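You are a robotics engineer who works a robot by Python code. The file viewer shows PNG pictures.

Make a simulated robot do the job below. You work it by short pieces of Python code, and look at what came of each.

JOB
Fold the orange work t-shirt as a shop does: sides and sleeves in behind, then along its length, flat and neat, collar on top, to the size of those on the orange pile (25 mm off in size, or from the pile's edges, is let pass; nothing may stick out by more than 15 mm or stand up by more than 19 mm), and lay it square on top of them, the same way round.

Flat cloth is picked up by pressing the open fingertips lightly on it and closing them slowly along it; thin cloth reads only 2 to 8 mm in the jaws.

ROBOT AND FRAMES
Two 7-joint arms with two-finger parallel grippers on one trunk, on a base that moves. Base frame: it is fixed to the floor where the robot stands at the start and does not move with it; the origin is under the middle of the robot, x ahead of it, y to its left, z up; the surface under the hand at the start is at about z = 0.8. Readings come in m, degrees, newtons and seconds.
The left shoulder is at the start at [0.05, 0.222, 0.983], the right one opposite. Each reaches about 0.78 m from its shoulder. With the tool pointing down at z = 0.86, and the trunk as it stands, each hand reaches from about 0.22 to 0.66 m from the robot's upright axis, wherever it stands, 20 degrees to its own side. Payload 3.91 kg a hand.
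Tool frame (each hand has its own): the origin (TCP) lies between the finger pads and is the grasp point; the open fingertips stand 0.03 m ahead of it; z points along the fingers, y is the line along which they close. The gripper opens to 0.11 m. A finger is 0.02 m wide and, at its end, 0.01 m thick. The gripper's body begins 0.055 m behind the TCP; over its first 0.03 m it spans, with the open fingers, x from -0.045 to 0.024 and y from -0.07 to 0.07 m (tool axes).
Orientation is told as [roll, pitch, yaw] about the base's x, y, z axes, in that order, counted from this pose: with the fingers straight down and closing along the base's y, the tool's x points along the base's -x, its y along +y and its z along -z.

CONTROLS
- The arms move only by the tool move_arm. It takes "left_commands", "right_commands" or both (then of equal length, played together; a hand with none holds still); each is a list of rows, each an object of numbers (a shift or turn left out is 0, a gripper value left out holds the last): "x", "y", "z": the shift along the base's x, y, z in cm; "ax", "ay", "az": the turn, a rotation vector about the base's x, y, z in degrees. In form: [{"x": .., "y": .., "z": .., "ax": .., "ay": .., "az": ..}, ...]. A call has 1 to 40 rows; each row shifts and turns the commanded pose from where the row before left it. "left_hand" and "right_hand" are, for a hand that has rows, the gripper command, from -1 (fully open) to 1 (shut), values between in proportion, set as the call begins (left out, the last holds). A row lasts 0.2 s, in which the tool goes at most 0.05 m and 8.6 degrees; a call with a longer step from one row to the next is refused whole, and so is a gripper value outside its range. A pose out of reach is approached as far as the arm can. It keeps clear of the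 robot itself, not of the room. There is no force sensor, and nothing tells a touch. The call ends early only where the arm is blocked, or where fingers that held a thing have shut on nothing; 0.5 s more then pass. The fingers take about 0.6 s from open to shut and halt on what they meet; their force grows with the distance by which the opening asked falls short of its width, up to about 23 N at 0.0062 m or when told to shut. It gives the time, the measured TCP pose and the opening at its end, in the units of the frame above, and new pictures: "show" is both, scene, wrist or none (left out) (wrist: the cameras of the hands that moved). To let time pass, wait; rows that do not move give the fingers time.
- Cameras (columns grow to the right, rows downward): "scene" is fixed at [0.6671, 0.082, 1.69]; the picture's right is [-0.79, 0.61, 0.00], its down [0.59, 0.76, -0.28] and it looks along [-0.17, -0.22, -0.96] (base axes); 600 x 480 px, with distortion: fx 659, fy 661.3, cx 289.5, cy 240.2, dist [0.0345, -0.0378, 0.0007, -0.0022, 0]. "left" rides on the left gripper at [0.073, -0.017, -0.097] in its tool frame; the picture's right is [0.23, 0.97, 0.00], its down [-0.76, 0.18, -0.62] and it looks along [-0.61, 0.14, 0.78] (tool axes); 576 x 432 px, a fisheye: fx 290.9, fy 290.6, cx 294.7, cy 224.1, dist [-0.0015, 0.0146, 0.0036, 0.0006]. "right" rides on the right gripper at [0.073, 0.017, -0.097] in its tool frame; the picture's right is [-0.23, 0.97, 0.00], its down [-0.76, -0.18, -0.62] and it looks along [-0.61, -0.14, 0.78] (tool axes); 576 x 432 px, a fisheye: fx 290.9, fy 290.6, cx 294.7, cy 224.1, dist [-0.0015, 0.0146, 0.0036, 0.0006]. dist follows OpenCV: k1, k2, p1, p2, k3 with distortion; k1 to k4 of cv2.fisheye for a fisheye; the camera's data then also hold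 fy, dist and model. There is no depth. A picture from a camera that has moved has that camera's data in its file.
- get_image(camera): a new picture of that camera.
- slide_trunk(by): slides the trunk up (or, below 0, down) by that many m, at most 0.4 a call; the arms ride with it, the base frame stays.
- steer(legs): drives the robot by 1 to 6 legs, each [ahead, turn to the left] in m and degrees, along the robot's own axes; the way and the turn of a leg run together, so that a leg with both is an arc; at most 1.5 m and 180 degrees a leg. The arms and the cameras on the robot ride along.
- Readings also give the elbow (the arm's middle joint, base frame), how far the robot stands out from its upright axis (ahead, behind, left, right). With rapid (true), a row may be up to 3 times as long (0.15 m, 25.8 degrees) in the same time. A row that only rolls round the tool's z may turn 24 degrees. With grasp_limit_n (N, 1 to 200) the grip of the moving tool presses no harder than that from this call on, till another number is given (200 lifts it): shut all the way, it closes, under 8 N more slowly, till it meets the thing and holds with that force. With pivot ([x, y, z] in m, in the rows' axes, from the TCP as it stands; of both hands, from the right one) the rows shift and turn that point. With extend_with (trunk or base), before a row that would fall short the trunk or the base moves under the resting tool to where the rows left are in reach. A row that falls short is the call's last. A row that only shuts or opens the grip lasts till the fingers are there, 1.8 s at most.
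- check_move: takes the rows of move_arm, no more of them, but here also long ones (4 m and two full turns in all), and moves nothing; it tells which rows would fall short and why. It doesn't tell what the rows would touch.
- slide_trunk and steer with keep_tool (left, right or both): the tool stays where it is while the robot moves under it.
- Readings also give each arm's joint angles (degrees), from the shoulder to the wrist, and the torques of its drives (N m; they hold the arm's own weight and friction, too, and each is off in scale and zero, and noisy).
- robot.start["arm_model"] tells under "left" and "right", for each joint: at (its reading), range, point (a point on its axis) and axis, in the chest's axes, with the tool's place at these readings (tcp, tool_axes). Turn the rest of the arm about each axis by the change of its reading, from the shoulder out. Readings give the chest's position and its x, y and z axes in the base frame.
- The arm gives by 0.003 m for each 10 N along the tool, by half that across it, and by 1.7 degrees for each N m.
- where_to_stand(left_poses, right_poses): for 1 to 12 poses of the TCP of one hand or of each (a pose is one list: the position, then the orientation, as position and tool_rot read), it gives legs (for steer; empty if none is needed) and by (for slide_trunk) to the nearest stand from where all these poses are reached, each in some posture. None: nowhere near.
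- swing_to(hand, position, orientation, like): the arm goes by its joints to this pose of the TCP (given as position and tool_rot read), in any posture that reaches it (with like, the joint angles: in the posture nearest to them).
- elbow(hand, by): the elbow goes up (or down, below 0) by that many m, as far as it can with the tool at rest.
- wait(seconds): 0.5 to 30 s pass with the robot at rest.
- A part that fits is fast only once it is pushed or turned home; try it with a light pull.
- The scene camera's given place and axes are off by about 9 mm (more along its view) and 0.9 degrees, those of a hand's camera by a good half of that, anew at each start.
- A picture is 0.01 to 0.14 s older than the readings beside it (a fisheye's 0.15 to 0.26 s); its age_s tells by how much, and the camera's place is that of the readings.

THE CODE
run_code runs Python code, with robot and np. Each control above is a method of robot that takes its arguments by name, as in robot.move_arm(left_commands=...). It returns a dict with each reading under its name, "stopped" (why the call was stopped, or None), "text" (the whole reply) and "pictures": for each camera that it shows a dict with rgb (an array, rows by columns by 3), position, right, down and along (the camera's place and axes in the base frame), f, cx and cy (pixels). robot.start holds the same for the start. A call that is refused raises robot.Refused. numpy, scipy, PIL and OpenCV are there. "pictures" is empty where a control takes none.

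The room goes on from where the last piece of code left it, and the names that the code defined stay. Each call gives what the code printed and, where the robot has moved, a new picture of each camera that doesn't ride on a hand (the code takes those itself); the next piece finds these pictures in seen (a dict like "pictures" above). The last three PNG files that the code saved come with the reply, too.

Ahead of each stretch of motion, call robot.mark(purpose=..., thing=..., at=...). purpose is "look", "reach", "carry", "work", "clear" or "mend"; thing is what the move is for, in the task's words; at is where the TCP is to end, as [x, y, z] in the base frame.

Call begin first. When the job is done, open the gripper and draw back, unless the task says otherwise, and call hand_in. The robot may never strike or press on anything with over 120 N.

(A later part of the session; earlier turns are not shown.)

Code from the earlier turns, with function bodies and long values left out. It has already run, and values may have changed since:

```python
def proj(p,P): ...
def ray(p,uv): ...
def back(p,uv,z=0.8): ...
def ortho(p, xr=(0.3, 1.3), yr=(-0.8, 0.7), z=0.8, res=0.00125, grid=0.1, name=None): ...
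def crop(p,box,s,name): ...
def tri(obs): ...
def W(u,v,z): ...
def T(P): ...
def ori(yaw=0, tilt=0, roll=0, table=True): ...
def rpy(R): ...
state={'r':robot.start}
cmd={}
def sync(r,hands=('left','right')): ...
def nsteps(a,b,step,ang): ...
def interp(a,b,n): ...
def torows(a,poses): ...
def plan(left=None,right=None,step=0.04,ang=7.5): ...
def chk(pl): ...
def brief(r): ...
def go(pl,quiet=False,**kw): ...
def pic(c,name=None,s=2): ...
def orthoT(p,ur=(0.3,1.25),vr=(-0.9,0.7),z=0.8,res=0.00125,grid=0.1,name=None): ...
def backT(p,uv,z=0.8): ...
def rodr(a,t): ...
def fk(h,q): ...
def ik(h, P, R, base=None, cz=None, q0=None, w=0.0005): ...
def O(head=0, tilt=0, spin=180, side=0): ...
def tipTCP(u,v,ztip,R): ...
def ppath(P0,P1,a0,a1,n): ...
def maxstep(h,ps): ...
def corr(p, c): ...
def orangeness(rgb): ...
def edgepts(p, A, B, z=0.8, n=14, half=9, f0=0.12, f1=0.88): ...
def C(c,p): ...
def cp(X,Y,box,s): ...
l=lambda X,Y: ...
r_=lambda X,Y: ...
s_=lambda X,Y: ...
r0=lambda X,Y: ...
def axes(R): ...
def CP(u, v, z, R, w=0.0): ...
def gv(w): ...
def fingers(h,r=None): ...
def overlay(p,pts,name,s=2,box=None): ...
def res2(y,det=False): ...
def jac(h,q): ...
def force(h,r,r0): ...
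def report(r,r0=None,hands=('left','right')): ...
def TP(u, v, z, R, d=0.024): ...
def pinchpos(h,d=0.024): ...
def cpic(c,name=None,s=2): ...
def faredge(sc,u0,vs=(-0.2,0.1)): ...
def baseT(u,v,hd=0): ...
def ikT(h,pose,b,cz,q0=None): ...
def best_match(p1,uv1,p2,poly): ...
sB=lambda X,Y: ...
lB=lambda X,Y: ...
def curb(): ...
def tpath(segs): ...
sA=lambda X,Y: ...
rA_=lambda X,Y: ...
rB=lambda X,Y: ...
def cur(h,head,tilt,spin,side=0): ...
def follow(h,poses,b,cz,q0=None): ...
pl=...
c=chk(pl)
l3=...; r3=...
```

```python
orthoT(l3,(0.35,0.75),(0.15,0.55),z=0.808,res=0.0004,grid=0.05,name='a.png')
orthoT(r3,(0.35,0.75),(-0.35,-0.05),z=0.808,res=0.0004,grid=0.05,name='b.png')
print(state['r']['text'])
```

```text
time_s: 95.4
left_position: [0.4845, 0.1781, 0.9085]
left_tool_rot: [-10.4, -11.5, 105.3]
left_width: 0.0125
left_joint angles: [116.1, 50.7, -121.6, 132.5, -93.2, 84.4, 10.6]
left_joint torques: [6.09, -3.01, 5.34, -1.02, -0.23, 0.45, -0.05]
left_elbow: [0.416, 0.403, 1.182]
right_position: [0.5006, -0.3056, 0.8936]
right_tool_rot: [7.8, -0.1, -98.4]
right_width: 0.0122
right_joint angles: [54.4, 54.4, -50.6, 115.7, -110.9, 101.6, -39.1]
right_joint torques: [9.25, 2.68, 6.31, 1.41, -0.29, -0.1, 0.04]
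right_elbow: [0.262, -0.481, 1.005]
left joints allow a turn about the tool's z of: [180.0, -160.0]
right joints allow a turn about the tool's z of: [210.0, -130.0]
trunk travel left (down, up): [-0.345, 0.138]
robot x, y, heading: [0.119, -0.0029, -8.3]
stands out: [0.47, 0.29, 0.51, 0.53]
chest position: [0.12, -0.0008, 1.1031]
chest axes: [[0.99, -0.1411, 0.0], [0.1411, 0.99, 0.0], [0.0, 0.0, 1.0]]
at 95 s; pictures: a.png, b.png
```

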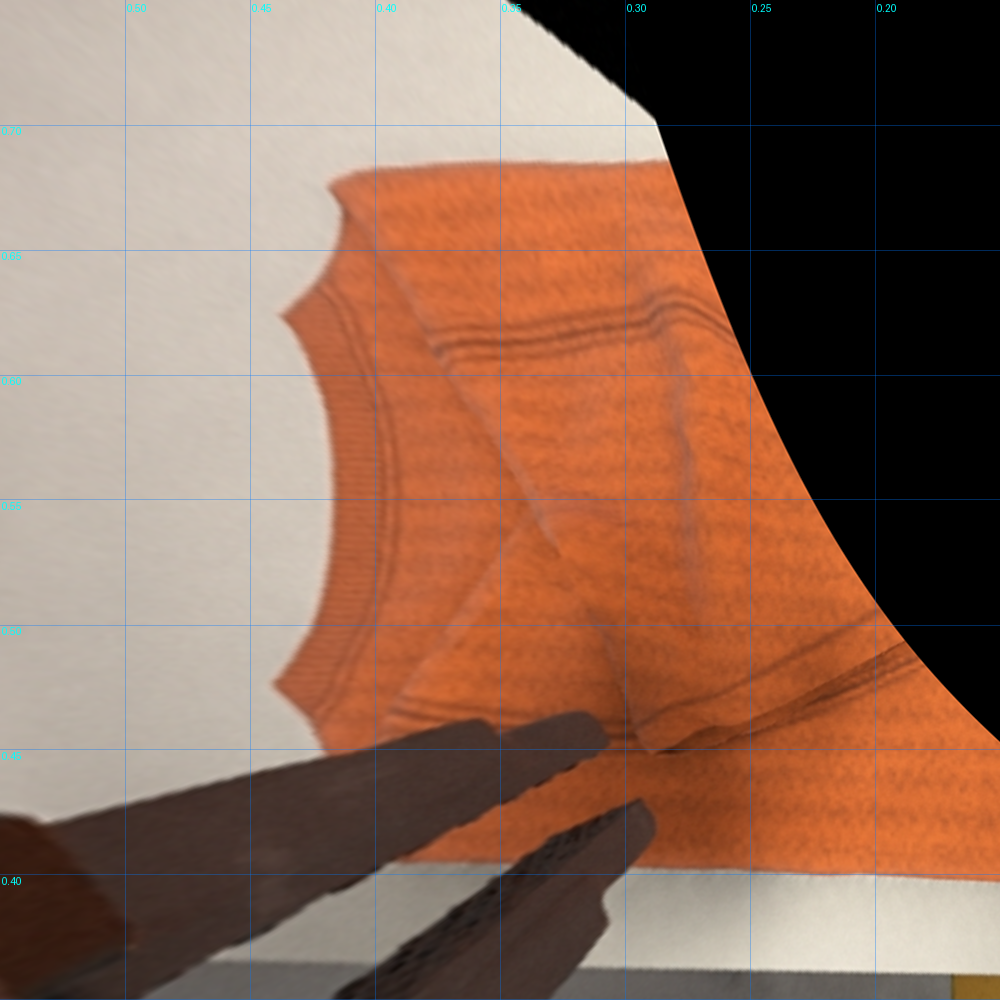

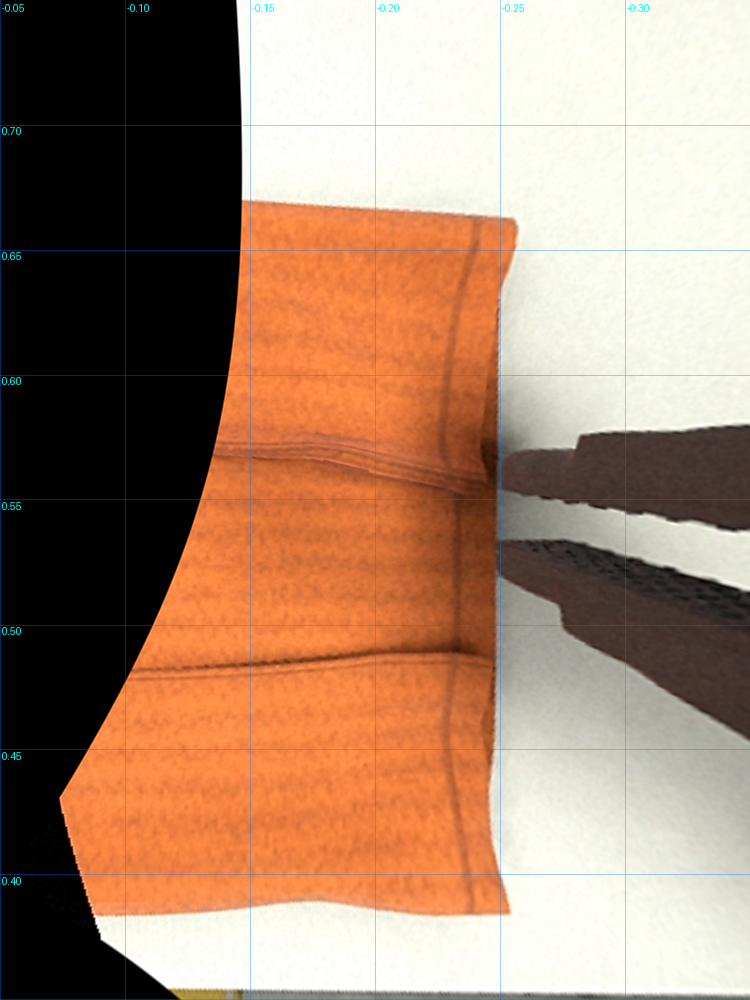

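```python
def cpath(segs):
    out=[];a=np.array(segs[0],float)
    for b_,n in segs[1:]:
        b_=np.array(b_,float)
        for k in range(1,n+1):
            c=a+(b_-a)*k/n; out.append(CP(*c[:3],O(*c[3:])))
        a=b_
    return out
def curC(h,head,tilt,spin,side=0):
    R=O(head,tilt,spin,side); p=T(cmd[h][0]-CP(0,0,0,R)[0]); return (p[0],p[1],p[2],head,tilt,spin,side)
zi=0.8065
segL=[curC('left',22,10,90,12),((0.407,0.108,0.85,0,0,90,-35),8),((0.405,0.108,zi,0,0,90,-35),3)]
segR=[curC('right',0,8,270,0),((0.405,0.052,0.85,0,0,270,35),8),((0.403,0.052,zi,0,0,270,35),3)]
sL=[segL[-1][0],((0.408,0.25,zi,0,0,90,-35),6),((0.410,0.425,zi,0,0,90,-30),7)]
sR=[segR[-1][0],((0.401,-0.10,zi,0,0,270,35),6),((0.404,-0.26,zi,0,0,270,35),7)]
pl={'left':cpath(segL)+cpath(sL),'right':cpath(segR)+cpath(sR)}
print([maxstep(h,p) for h,p in pl.items()])
c=chk(pl)
b,cz=curb()
for n in (8,11,17,24): print(follow('left',pl['left'][:n],b,cz),follow('right',pl['right'][:n],b,cz))
```

```text
[(np.float64(2.4623344924003994), np.float64(6.992579513942045)), (np.float64(4.37760380081424), np.float64(4.4877766287618766))]
24 rows: every row is in reach
l q[99, 61, -117, 138, -90, 40, -20] err 0.0,0.0 elbow [0.32, 0.49, 1.12] r q[41, 25, -58, 130, -119, 85, -6] err 0.0,0.0 elbow [0.36, -0.32, 0.9]
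l q[92, 59, -120, 135, -99, 36, -18] err 0.0,0.0 elbow [0.33, 0.48, 1.1] r q[36, 27, -61, 128, -124, 79, -10] err 0.0,0.0 elbow [0.34, -0.33, 0.89]
l q[94, 88, -120, 127, -72, 50, -65] err 0.0,0.0 elbow [0.19, 0.53, 1.1] r q[26, 62, -47, 136, -103, 65, -31] err 0.0,0.0 elbow [0.25, -0.46, 0.97]
l q[96, 99, -114, 104, -64, 72, -94] err 0.0,0.0 elbow [0.14, 0.53, 1.09] r q[18, 96, -46, 124, -63, 50, -78] err 0.0,0.0 elbow [0.18, -0.5, 1.12]
at 95 s; pictures: scene
```

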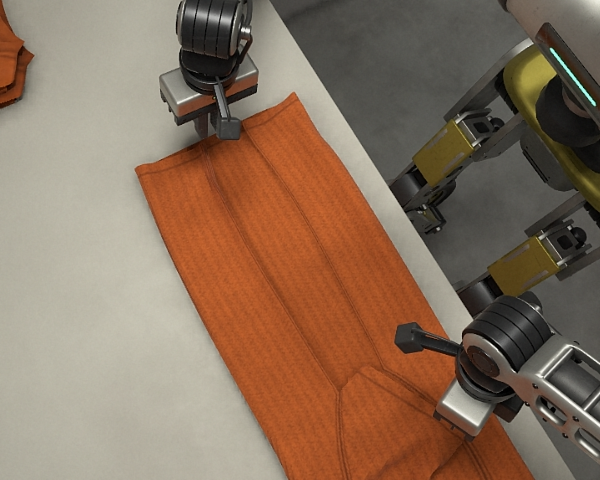

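```python
robot.mark(purpose='reach',thing='near side fold of the t-shirt, to smooth it',at=cpath(segR)[-1][0].tolist())
r=robot.elbow(hand='right',by=0.13); state['r']=r; print(r['stopped'],T(np.array(r['right_elbow'])),r['right_joint angles'])
pl={'left':cpath(segL),'right':cpath(segR)}
c=chk({'left':pl['left']+cpath(sL),'right':pl['right']+cpath(sR)})
if 'fall short' not in c['text']:
    r=go({h:p[:8] for h,p in pl.items()},left_hand=gv(0.008),right_hand=gv(0.008),quiet=True); rA=r
    sc0=cpic('scene');l0=cpic('left');r0=cpic('right')
    r=go({h:p[8:] for h,p in pl.items()}); report(r,rA); print(T(np.array(r['right_elbow'])))
    l3=cpic('left','b.png');r3=cpic('right','c.png')
    sc=cpic('scene');orthoT(sc,(0.3,0.75),(-0.35,0.45),z=0.808,res=0.0007,grid=0.05,name='a.png')
```

```text
None [ 0.33801795 -0.44950847  1.131     ] [101.9, 59.5, -108.5, 115.8, -95.0, 75.7, -33.0]
24 rows: every row is in reach
t 101.4 stopped None base [0.119, -0.0029, -8.3] chest z 1.1032
  left uvz [0.4041 0.1168 0.8369] rot [-0.2, 35.0, 81.3] w 0.0073 q [92.3, 58.2, -120.3, 134.9, -99.8, 35.3, -17.0] tq [5.93, 0.0, 4.98, 2.09, 0.06, -0.33, -0.11]
  right uvz [0.4028 0.0431 0.8365] rot [0.1, 34.8, -98.5] w 0.0086 q [79.5, 32.7, -104.9, 128.1, -117.0, 45.5, 12.3] tq [9.29, -0.54, 6.21, 1.74, -0.26, -0.47, 0.06]
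left err mm [-0.9 -0.2  0.1] w 0.0073 F [ 2.8 -4.1 -3.1]   right err mm [-0.2  0.1 -0.3] w 0.0086 F [ 2.6 -0.2  0.4]   
[ 0.4276895  -0.34694623  1.051     ]
at 101 s; pictures: scene, b.png, c.png, a.png
```

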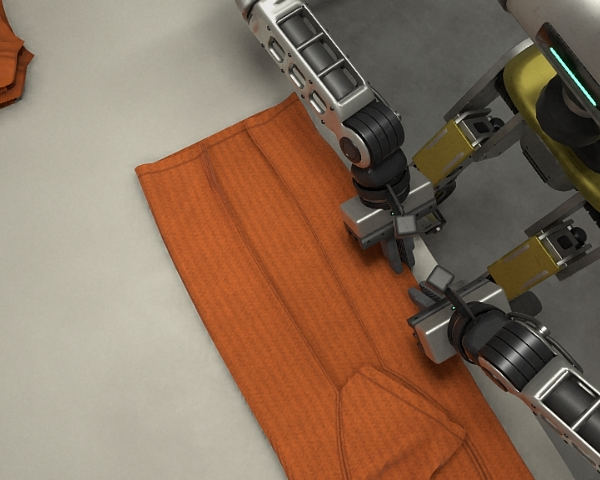

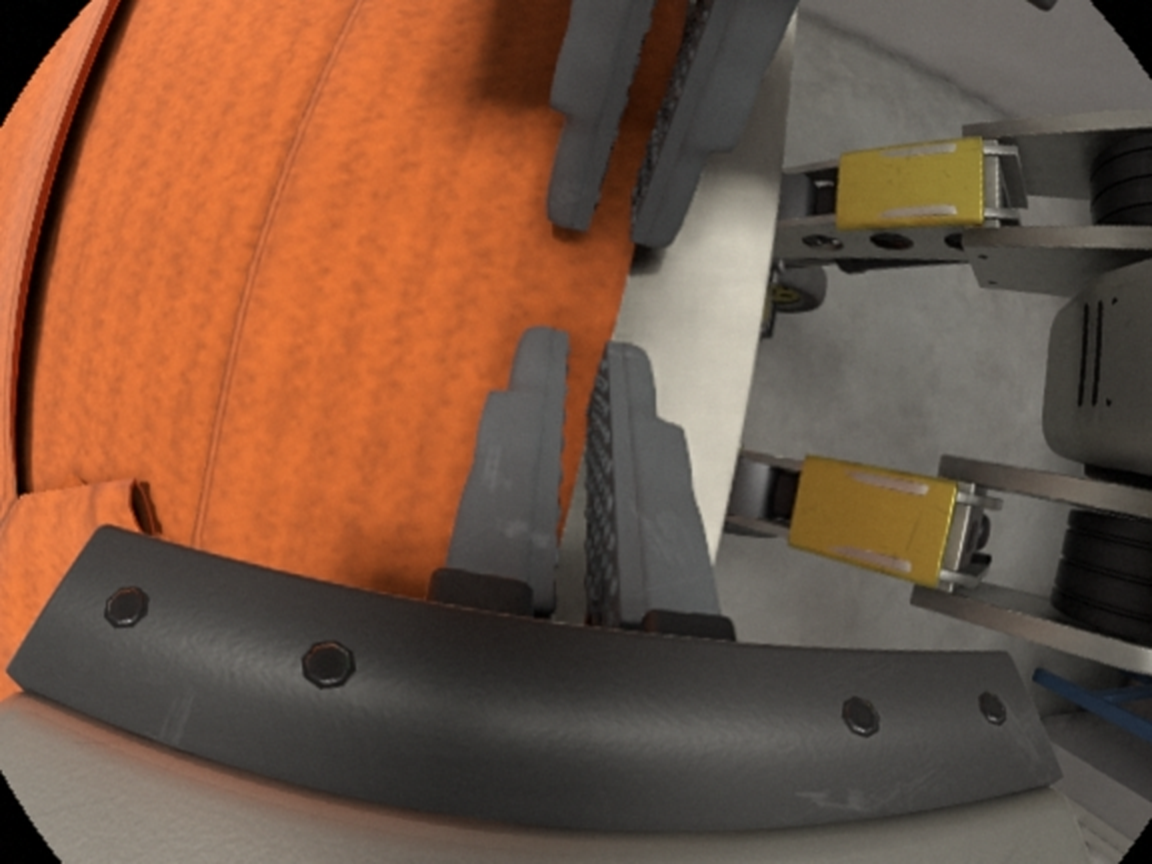

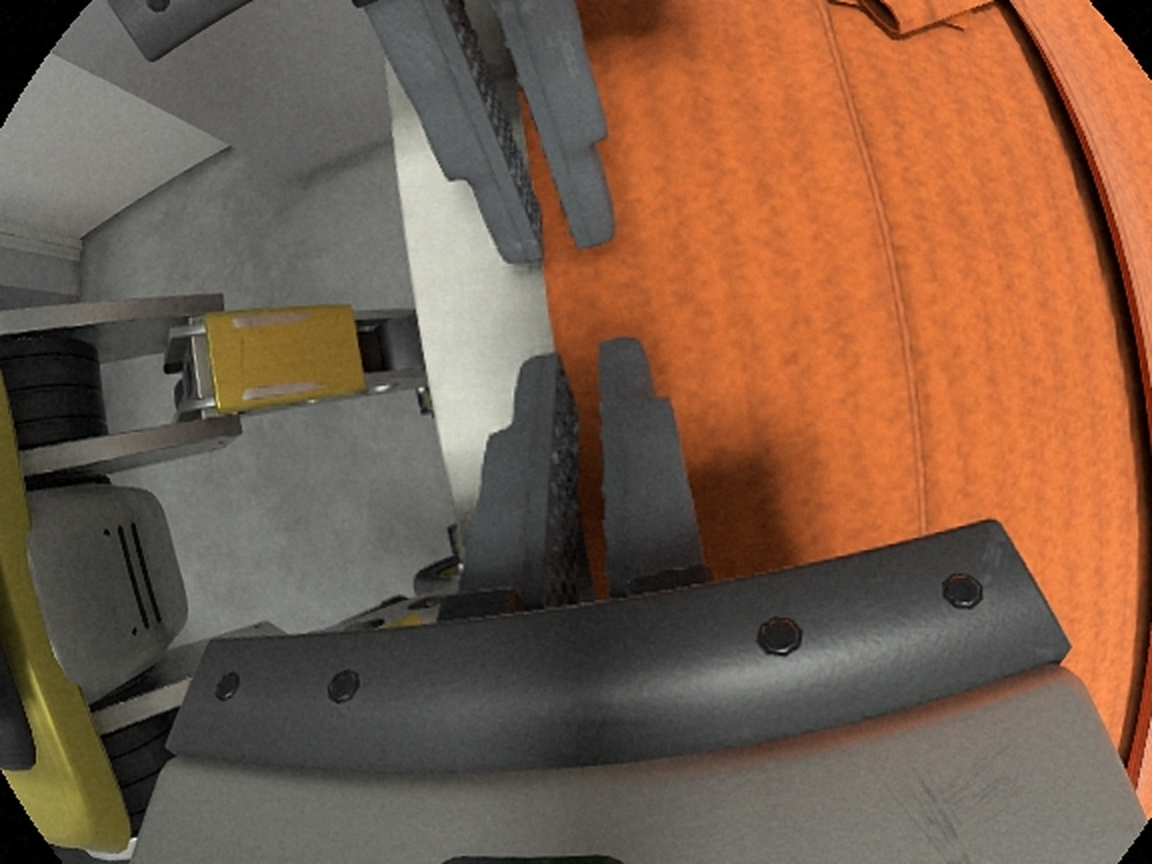

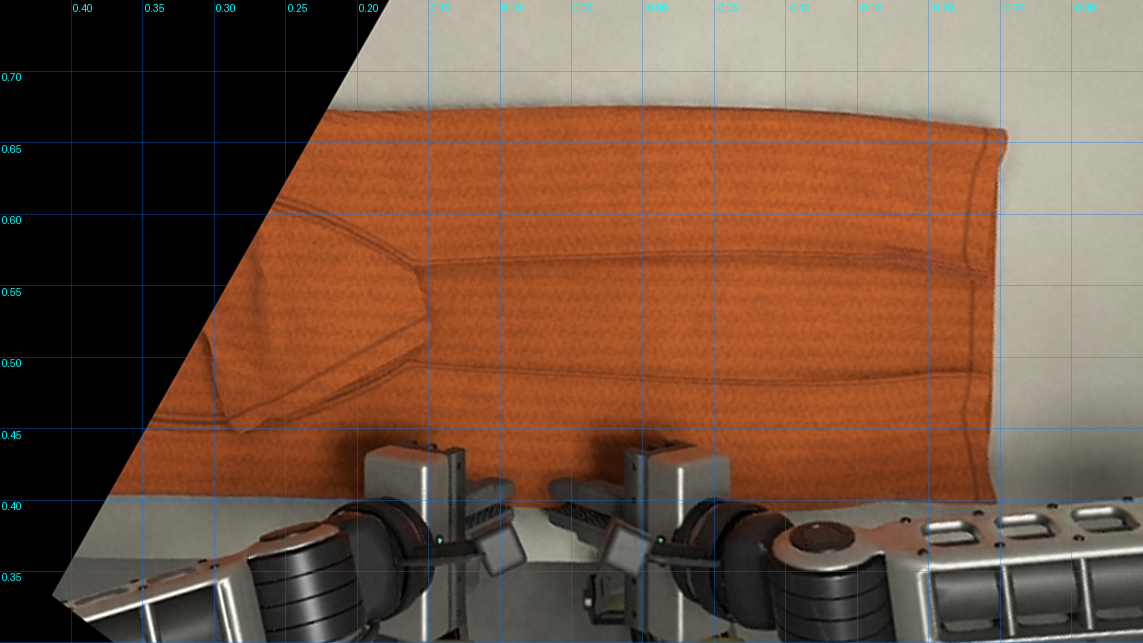

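```python
robot.mark(purpose='work',thing='smooth the near side fold flat',at=cpath(sL)[-1][0].tolist())
pl={'left':cpath(sL),'right':cpath(sR)}
r=go({h:p[:6] for h,p in pl.items()},quiet=True); report(r,rA)
l3=cpic('left','b.png');r3=cpic('right','c.png')
sc=cpic('scene');orthoT(sc,(0.3,0.75),(-0.35,0.45),z=0.808,res=0.0007,grid=0.05,name='a.png')
```

```text
left err mm [-1.3 -0.2 -0.1] w 0.0073 F [0.5 2.1 3.6]   right err mm [-0.6  0.6  0.2] w 0.0086 F [ 4.3 -1.3  6.6]
at 103 s; pictures: scene, b.png, c.png, a.png
```

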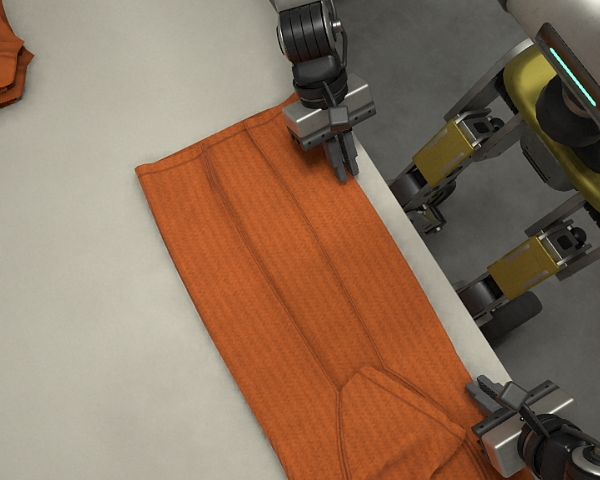

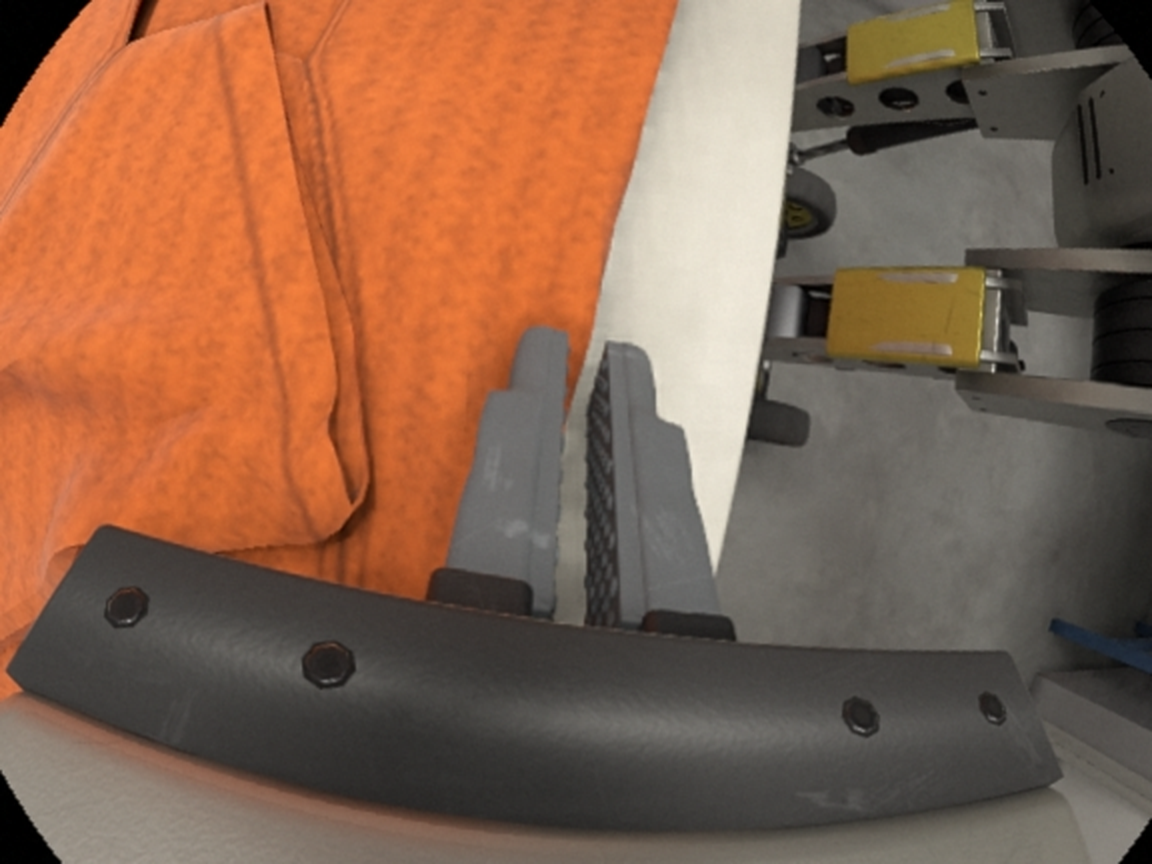

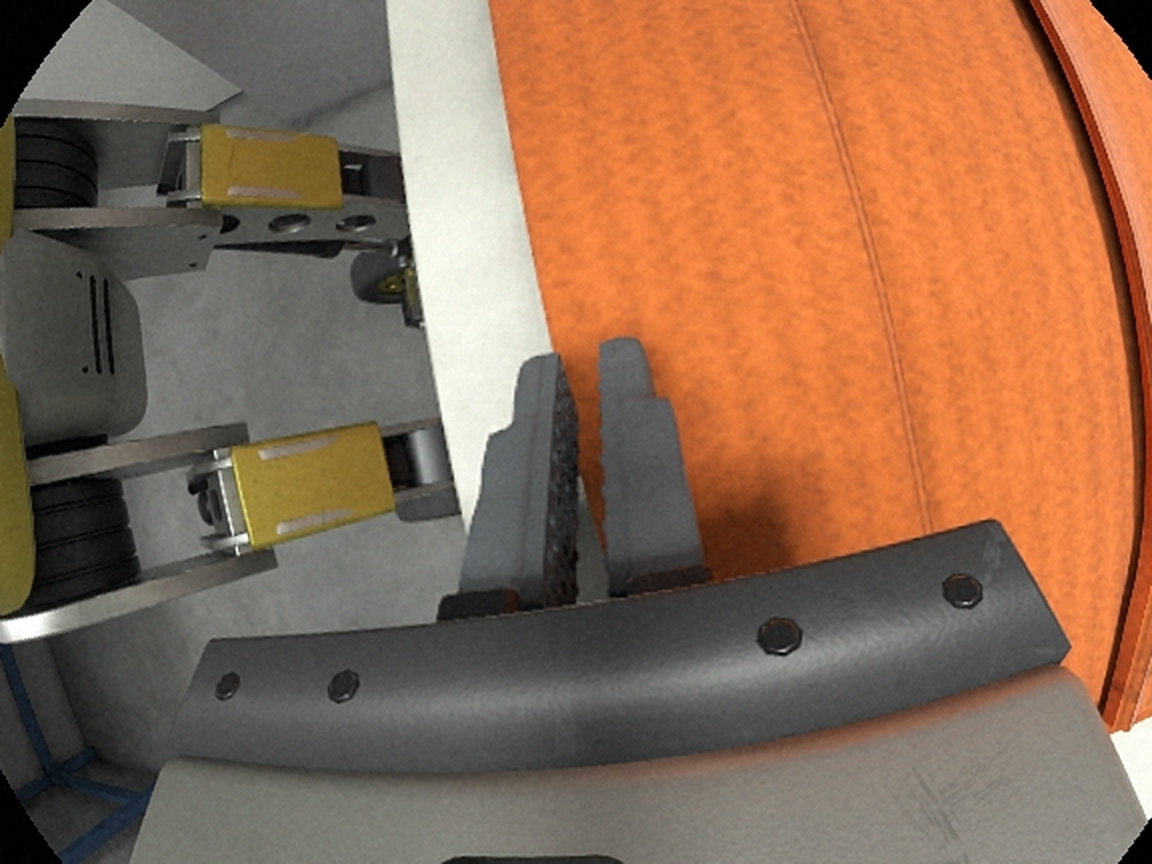

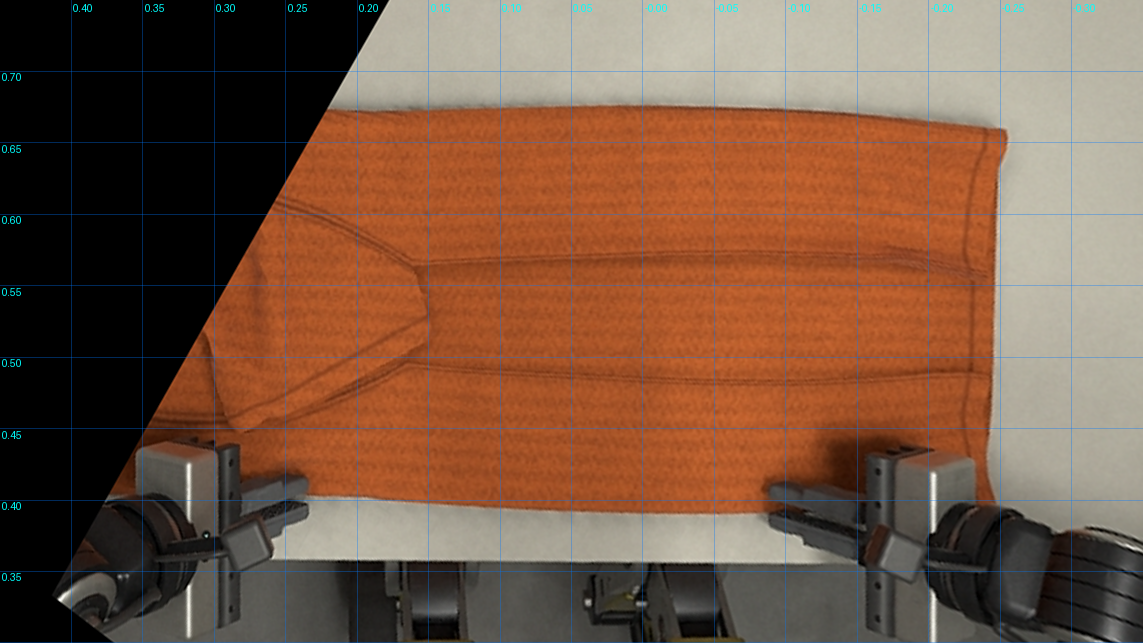

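```python
sL2=[curC('left',0,0,90,-35),((0.413,0.31,zi,0,0,90,-35),3),((0.415,0.42,zi,0,0,90,-30),5),((0.43,0.435,0.85,0,0,90,-28),2),((0.664,0.108,0.86,0,0,90,-35),11),((0.666,0.108,0.84,0,0,90,-35),1)]
sR2=[curC('right',0,0,270,35),((0.404,-0.16,zi,0,0,270,35),3),((0.406,-0.258,zi,0,0,270,35),5),((0.42,-0.272,0.85,0,0,270,35),2),((0.664,0.052,0.86,0,0,270,35),11),((0.667,0.052,0.84,0,0,270,35),1)]
pl={'left':cpath(sL2),'right':cpath(sR2)}
print([maxstep(h,p) for h,p in pl.items()])
c=chk(pl)
if 'fall short' not in c['text']:
    r=go({h:p[:10] for h,p in pl.items()},quiet=True)
    l3=cpic('left','b.png');r3=cpic('right','c.png')
    robot.mark(purpose='reach',thing='far side fold of the t-shirt, to smooth it',at=pl['left'][-1][0].tolist())
    r=go({h:p[10:] for h,p in pl.items()})
    sc=cpic('scene');orthoT(sc,(0.3,0.75),(-0.35,0.45),z=0.808,res=0.0007,grid=0.05,name='a.png')
```

```text
[(np.float64(3.6289985294324905), np.float64(1.0000000000000089)), (np.float64(3.688400401347609), np.float64(0.0))]
22 rows: every row is in reach
t 108.4 stopped None base [0.119, -0.0029, -8.3] chest z 1.1027
  left uvz [0.6646 0.1172 0.8703] rot [-0.1, 35.1, 81.2] w 0.0073 q [90.4, 31.0, -106.5, 69.6, -50.6, 56.7, -67.1] tq [10.57, -0.07, 6.28, -0.85, 0.24, -0.1, -0.1]
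  right uvz [0.6671 0.0436 0.8701] rot [0.0, 35.0, -98.5] w 0.0086 q [86.6, 15.2, -100.2, 62.5, -59.6, 54.8, -53.9] tq [15.1, -0.05, 6.55, -0.46, 0.25, -0.44, 0.06]
at 108 s; pictures: scene, b.png, c.png, a.png
```

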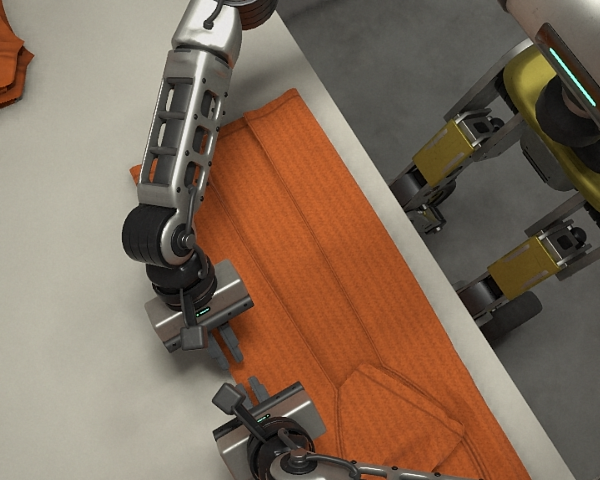

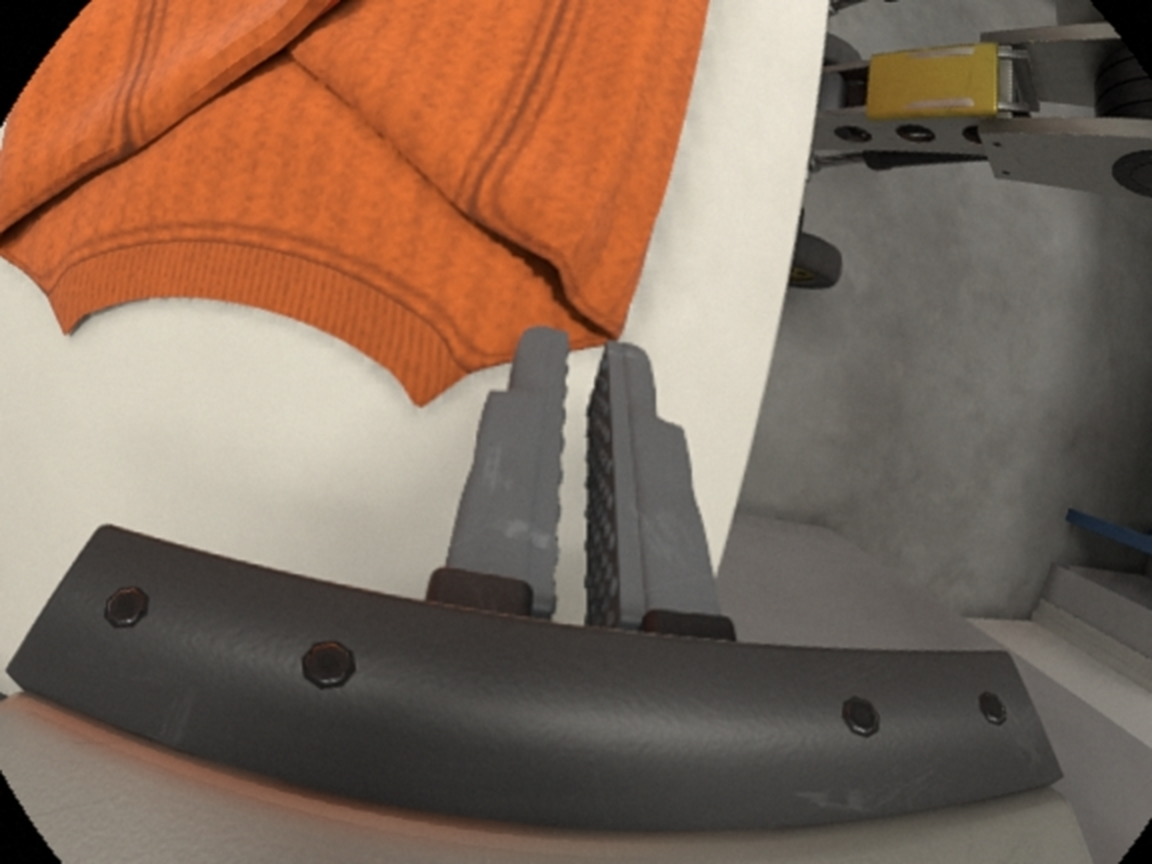

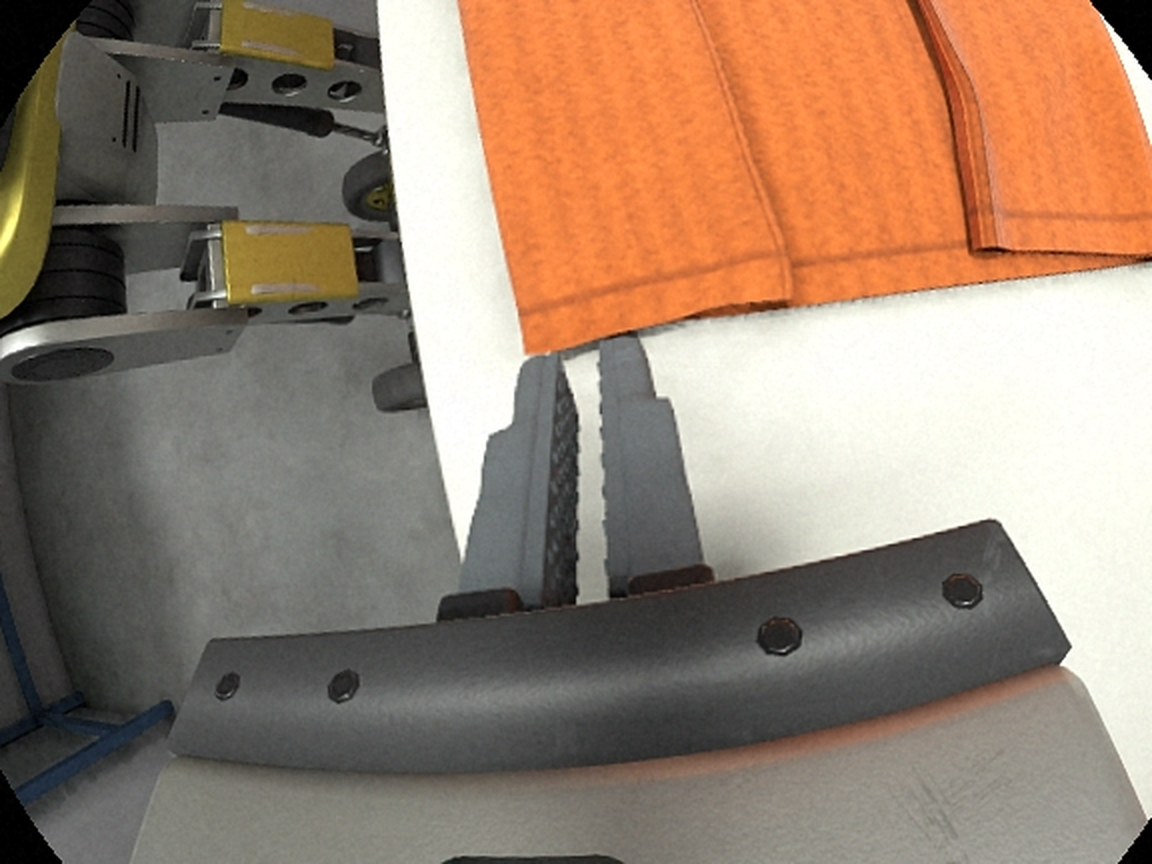

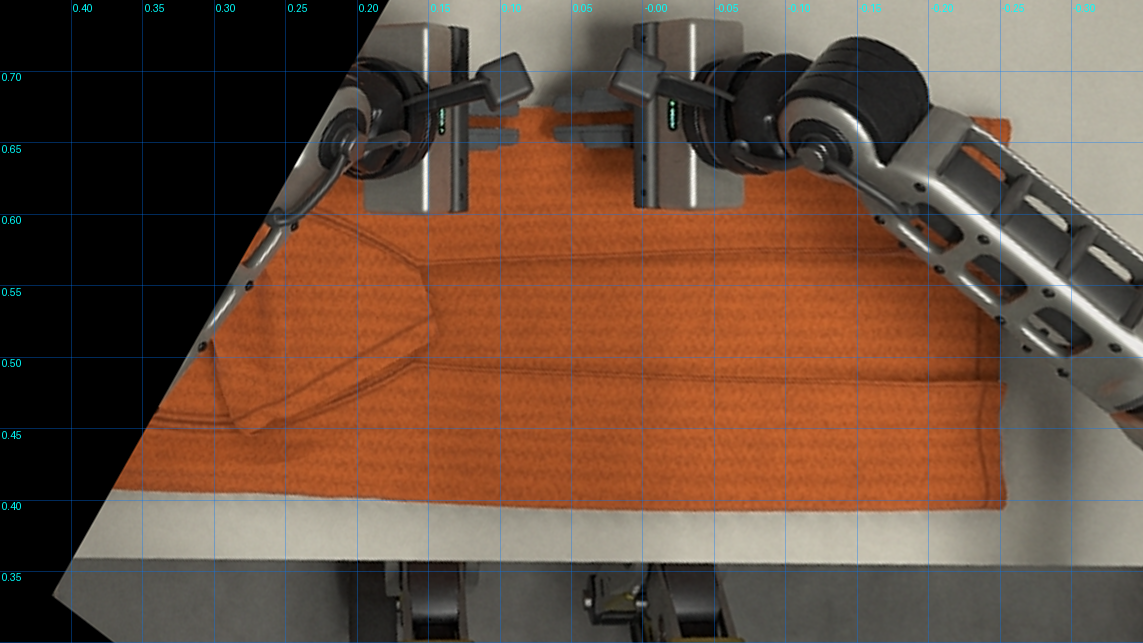

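```python
sL2=[curC('left',0,0,90,-35),((0.665,0.108,zi,0,0,90,-35),3),((0.662,0.20,zi,0,0,90,-35),4),((0.665,0.31,zi,0,0,90,-33),4),((0.665,0.415,zi,0,0,90,-27),5),((0.65,0.43,0.85,0,0,90,-22),2)]
sR2=[curC('right',0,0,270,35),((0.666,0.052,zi,0,0,270,35),3),((0.667,-0.05,zi,0,0,270,35),4),((0.664,-0.155,zi,0,0,270,35),4),((0.657,-0.264,zi,0,0,270,35),5),((0.64,-0.275,0.85,0,0,270,35),2)]
pl={'left':cpath(sL2),'right':cpath(sR2)}
print([maxstep(h,p) for h,p in pl.items()])
c=chk(pl)
if 'fall short' not in c['text']:
    robot.mark(purpose='work',thing='smooth the far side fold flat',at=pl['left'][-1][0].tolist())
    r=go(pl)
    l3=cpic('left','b.png');r3=cpic('right','c.png')
    sc=cpic('scene');orthoT(sc,(0.3,0.75),(-0.35,0.45),z=0.808,res=0.0007,grid=0.05,name='a.png')
```

```text
[(np.float64(2.724558763240834), np.float64(2.500000000000003)), (np.float64(2.626071210001743), np.float64(0.0))]
18 rows: every row is in reach
t 112.5 stopped None base [0.119, -0.0029, -8.3] chest z 1.1034
  left uvz [0.6484 0.4322 0.8807] rot [0.0, 22.1, 81.5] w 0.0073 q [91.7, 51.2, -106.0, 48.2, -57.1, 82.3, -97.9] tq [8.97, -1.18, 5.56, -1.96, 0.36, 0.36, -0.18]
  right uvz [ 0.6399 -0.284   0.8803] rot [0.2, 35.0, -98.5] w 0.0088 q [84.1, 55.2, -93.8, 67.4, -54.5, 74.9, -85.0] tq [11.49, 0.45, 6.93, -0.79, 0.52, -0.02, -0.08]
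at 113 s; pictures: scene, b.png, c.png, a.png
```

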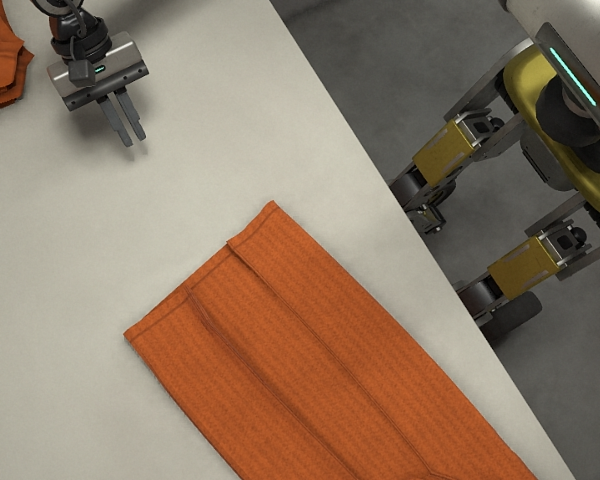

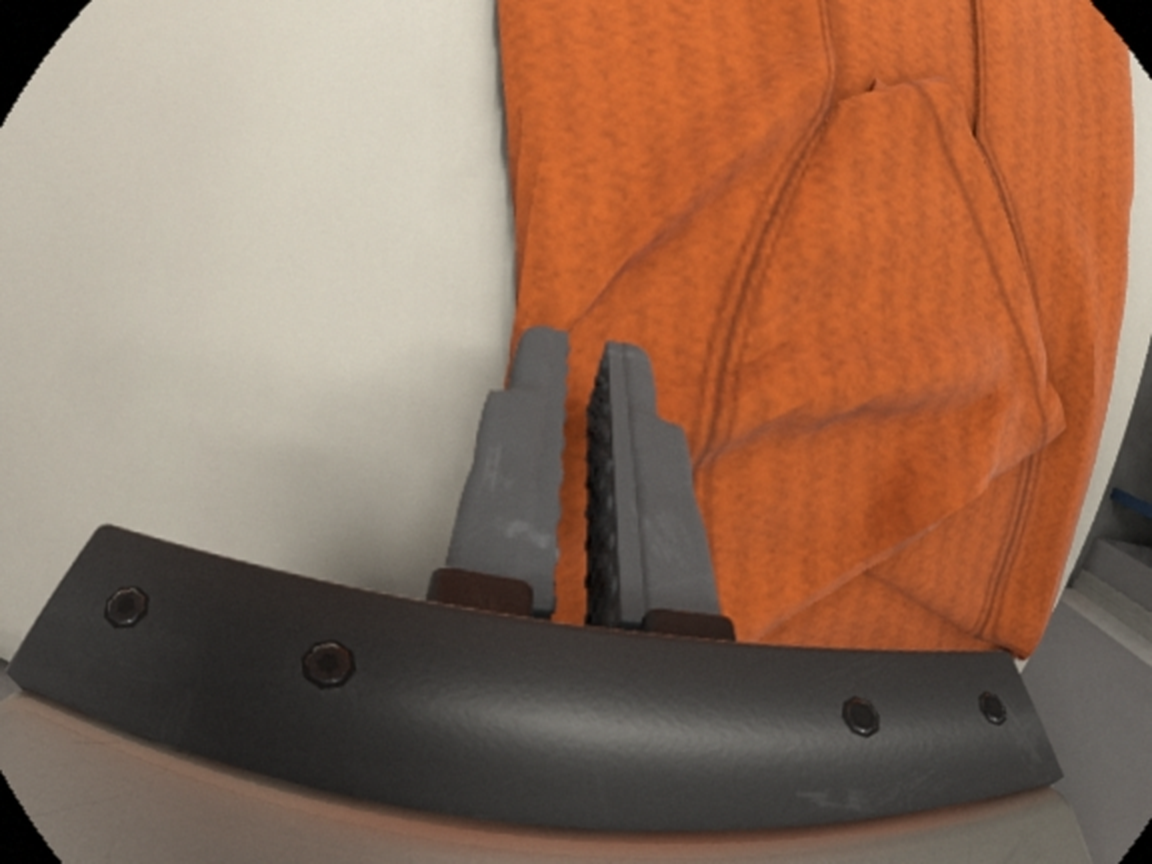

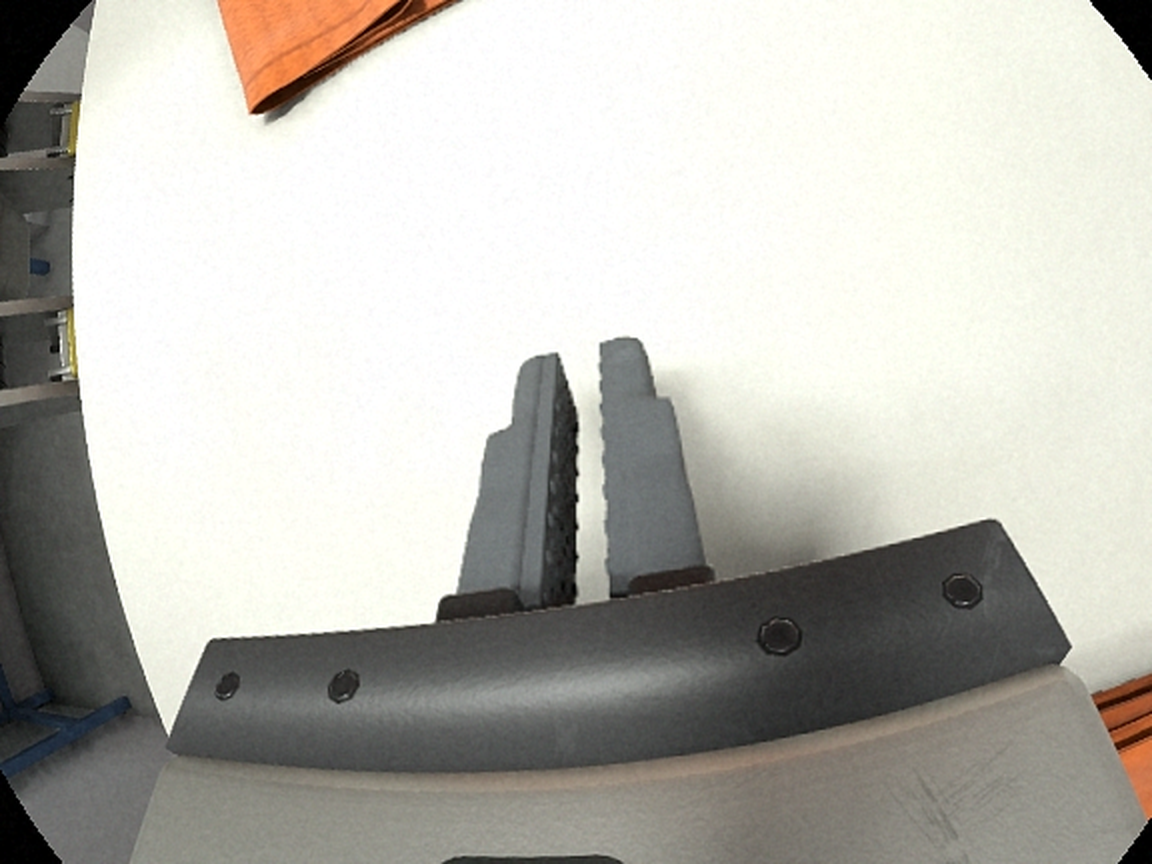

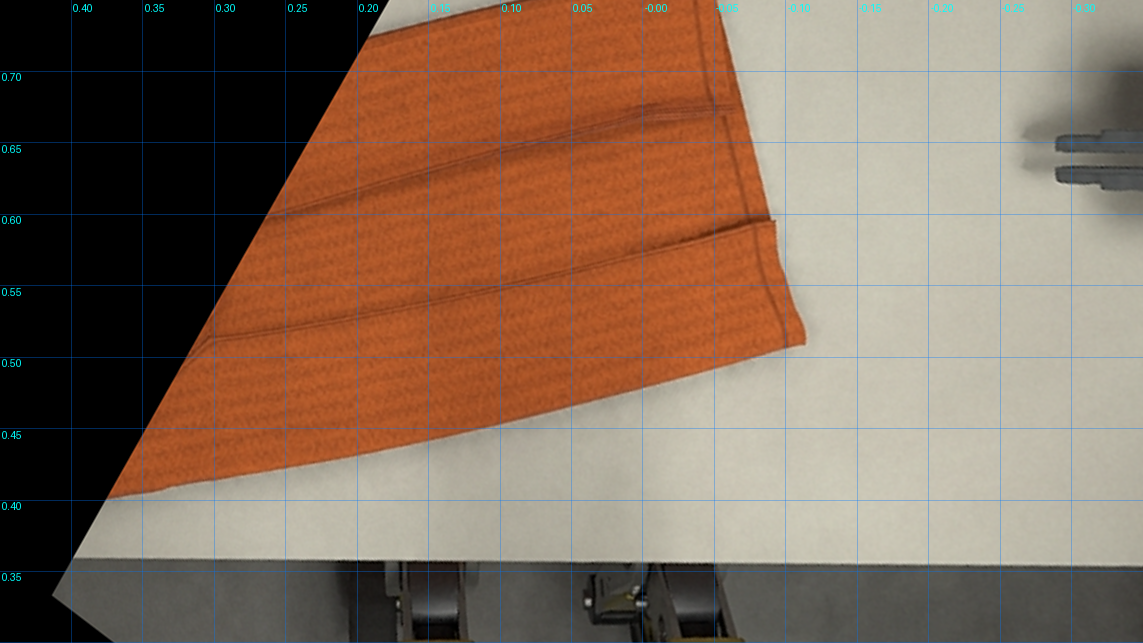

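```python
orthoT(l3,(0.3,0.8),(0.2,0.7),z=0.808,res=0.0005,grid=0.05,name='b.png')
orthoT(sc,(0.3,0.9),(-0.35,0.45),z=0.808,res=0.0007,grid=0.05,name='a.png')
crop(r3,(90,0,250,80),7,'c.png')
```

```text
at 113 s; pictures: b.png, a.png, c.png
```

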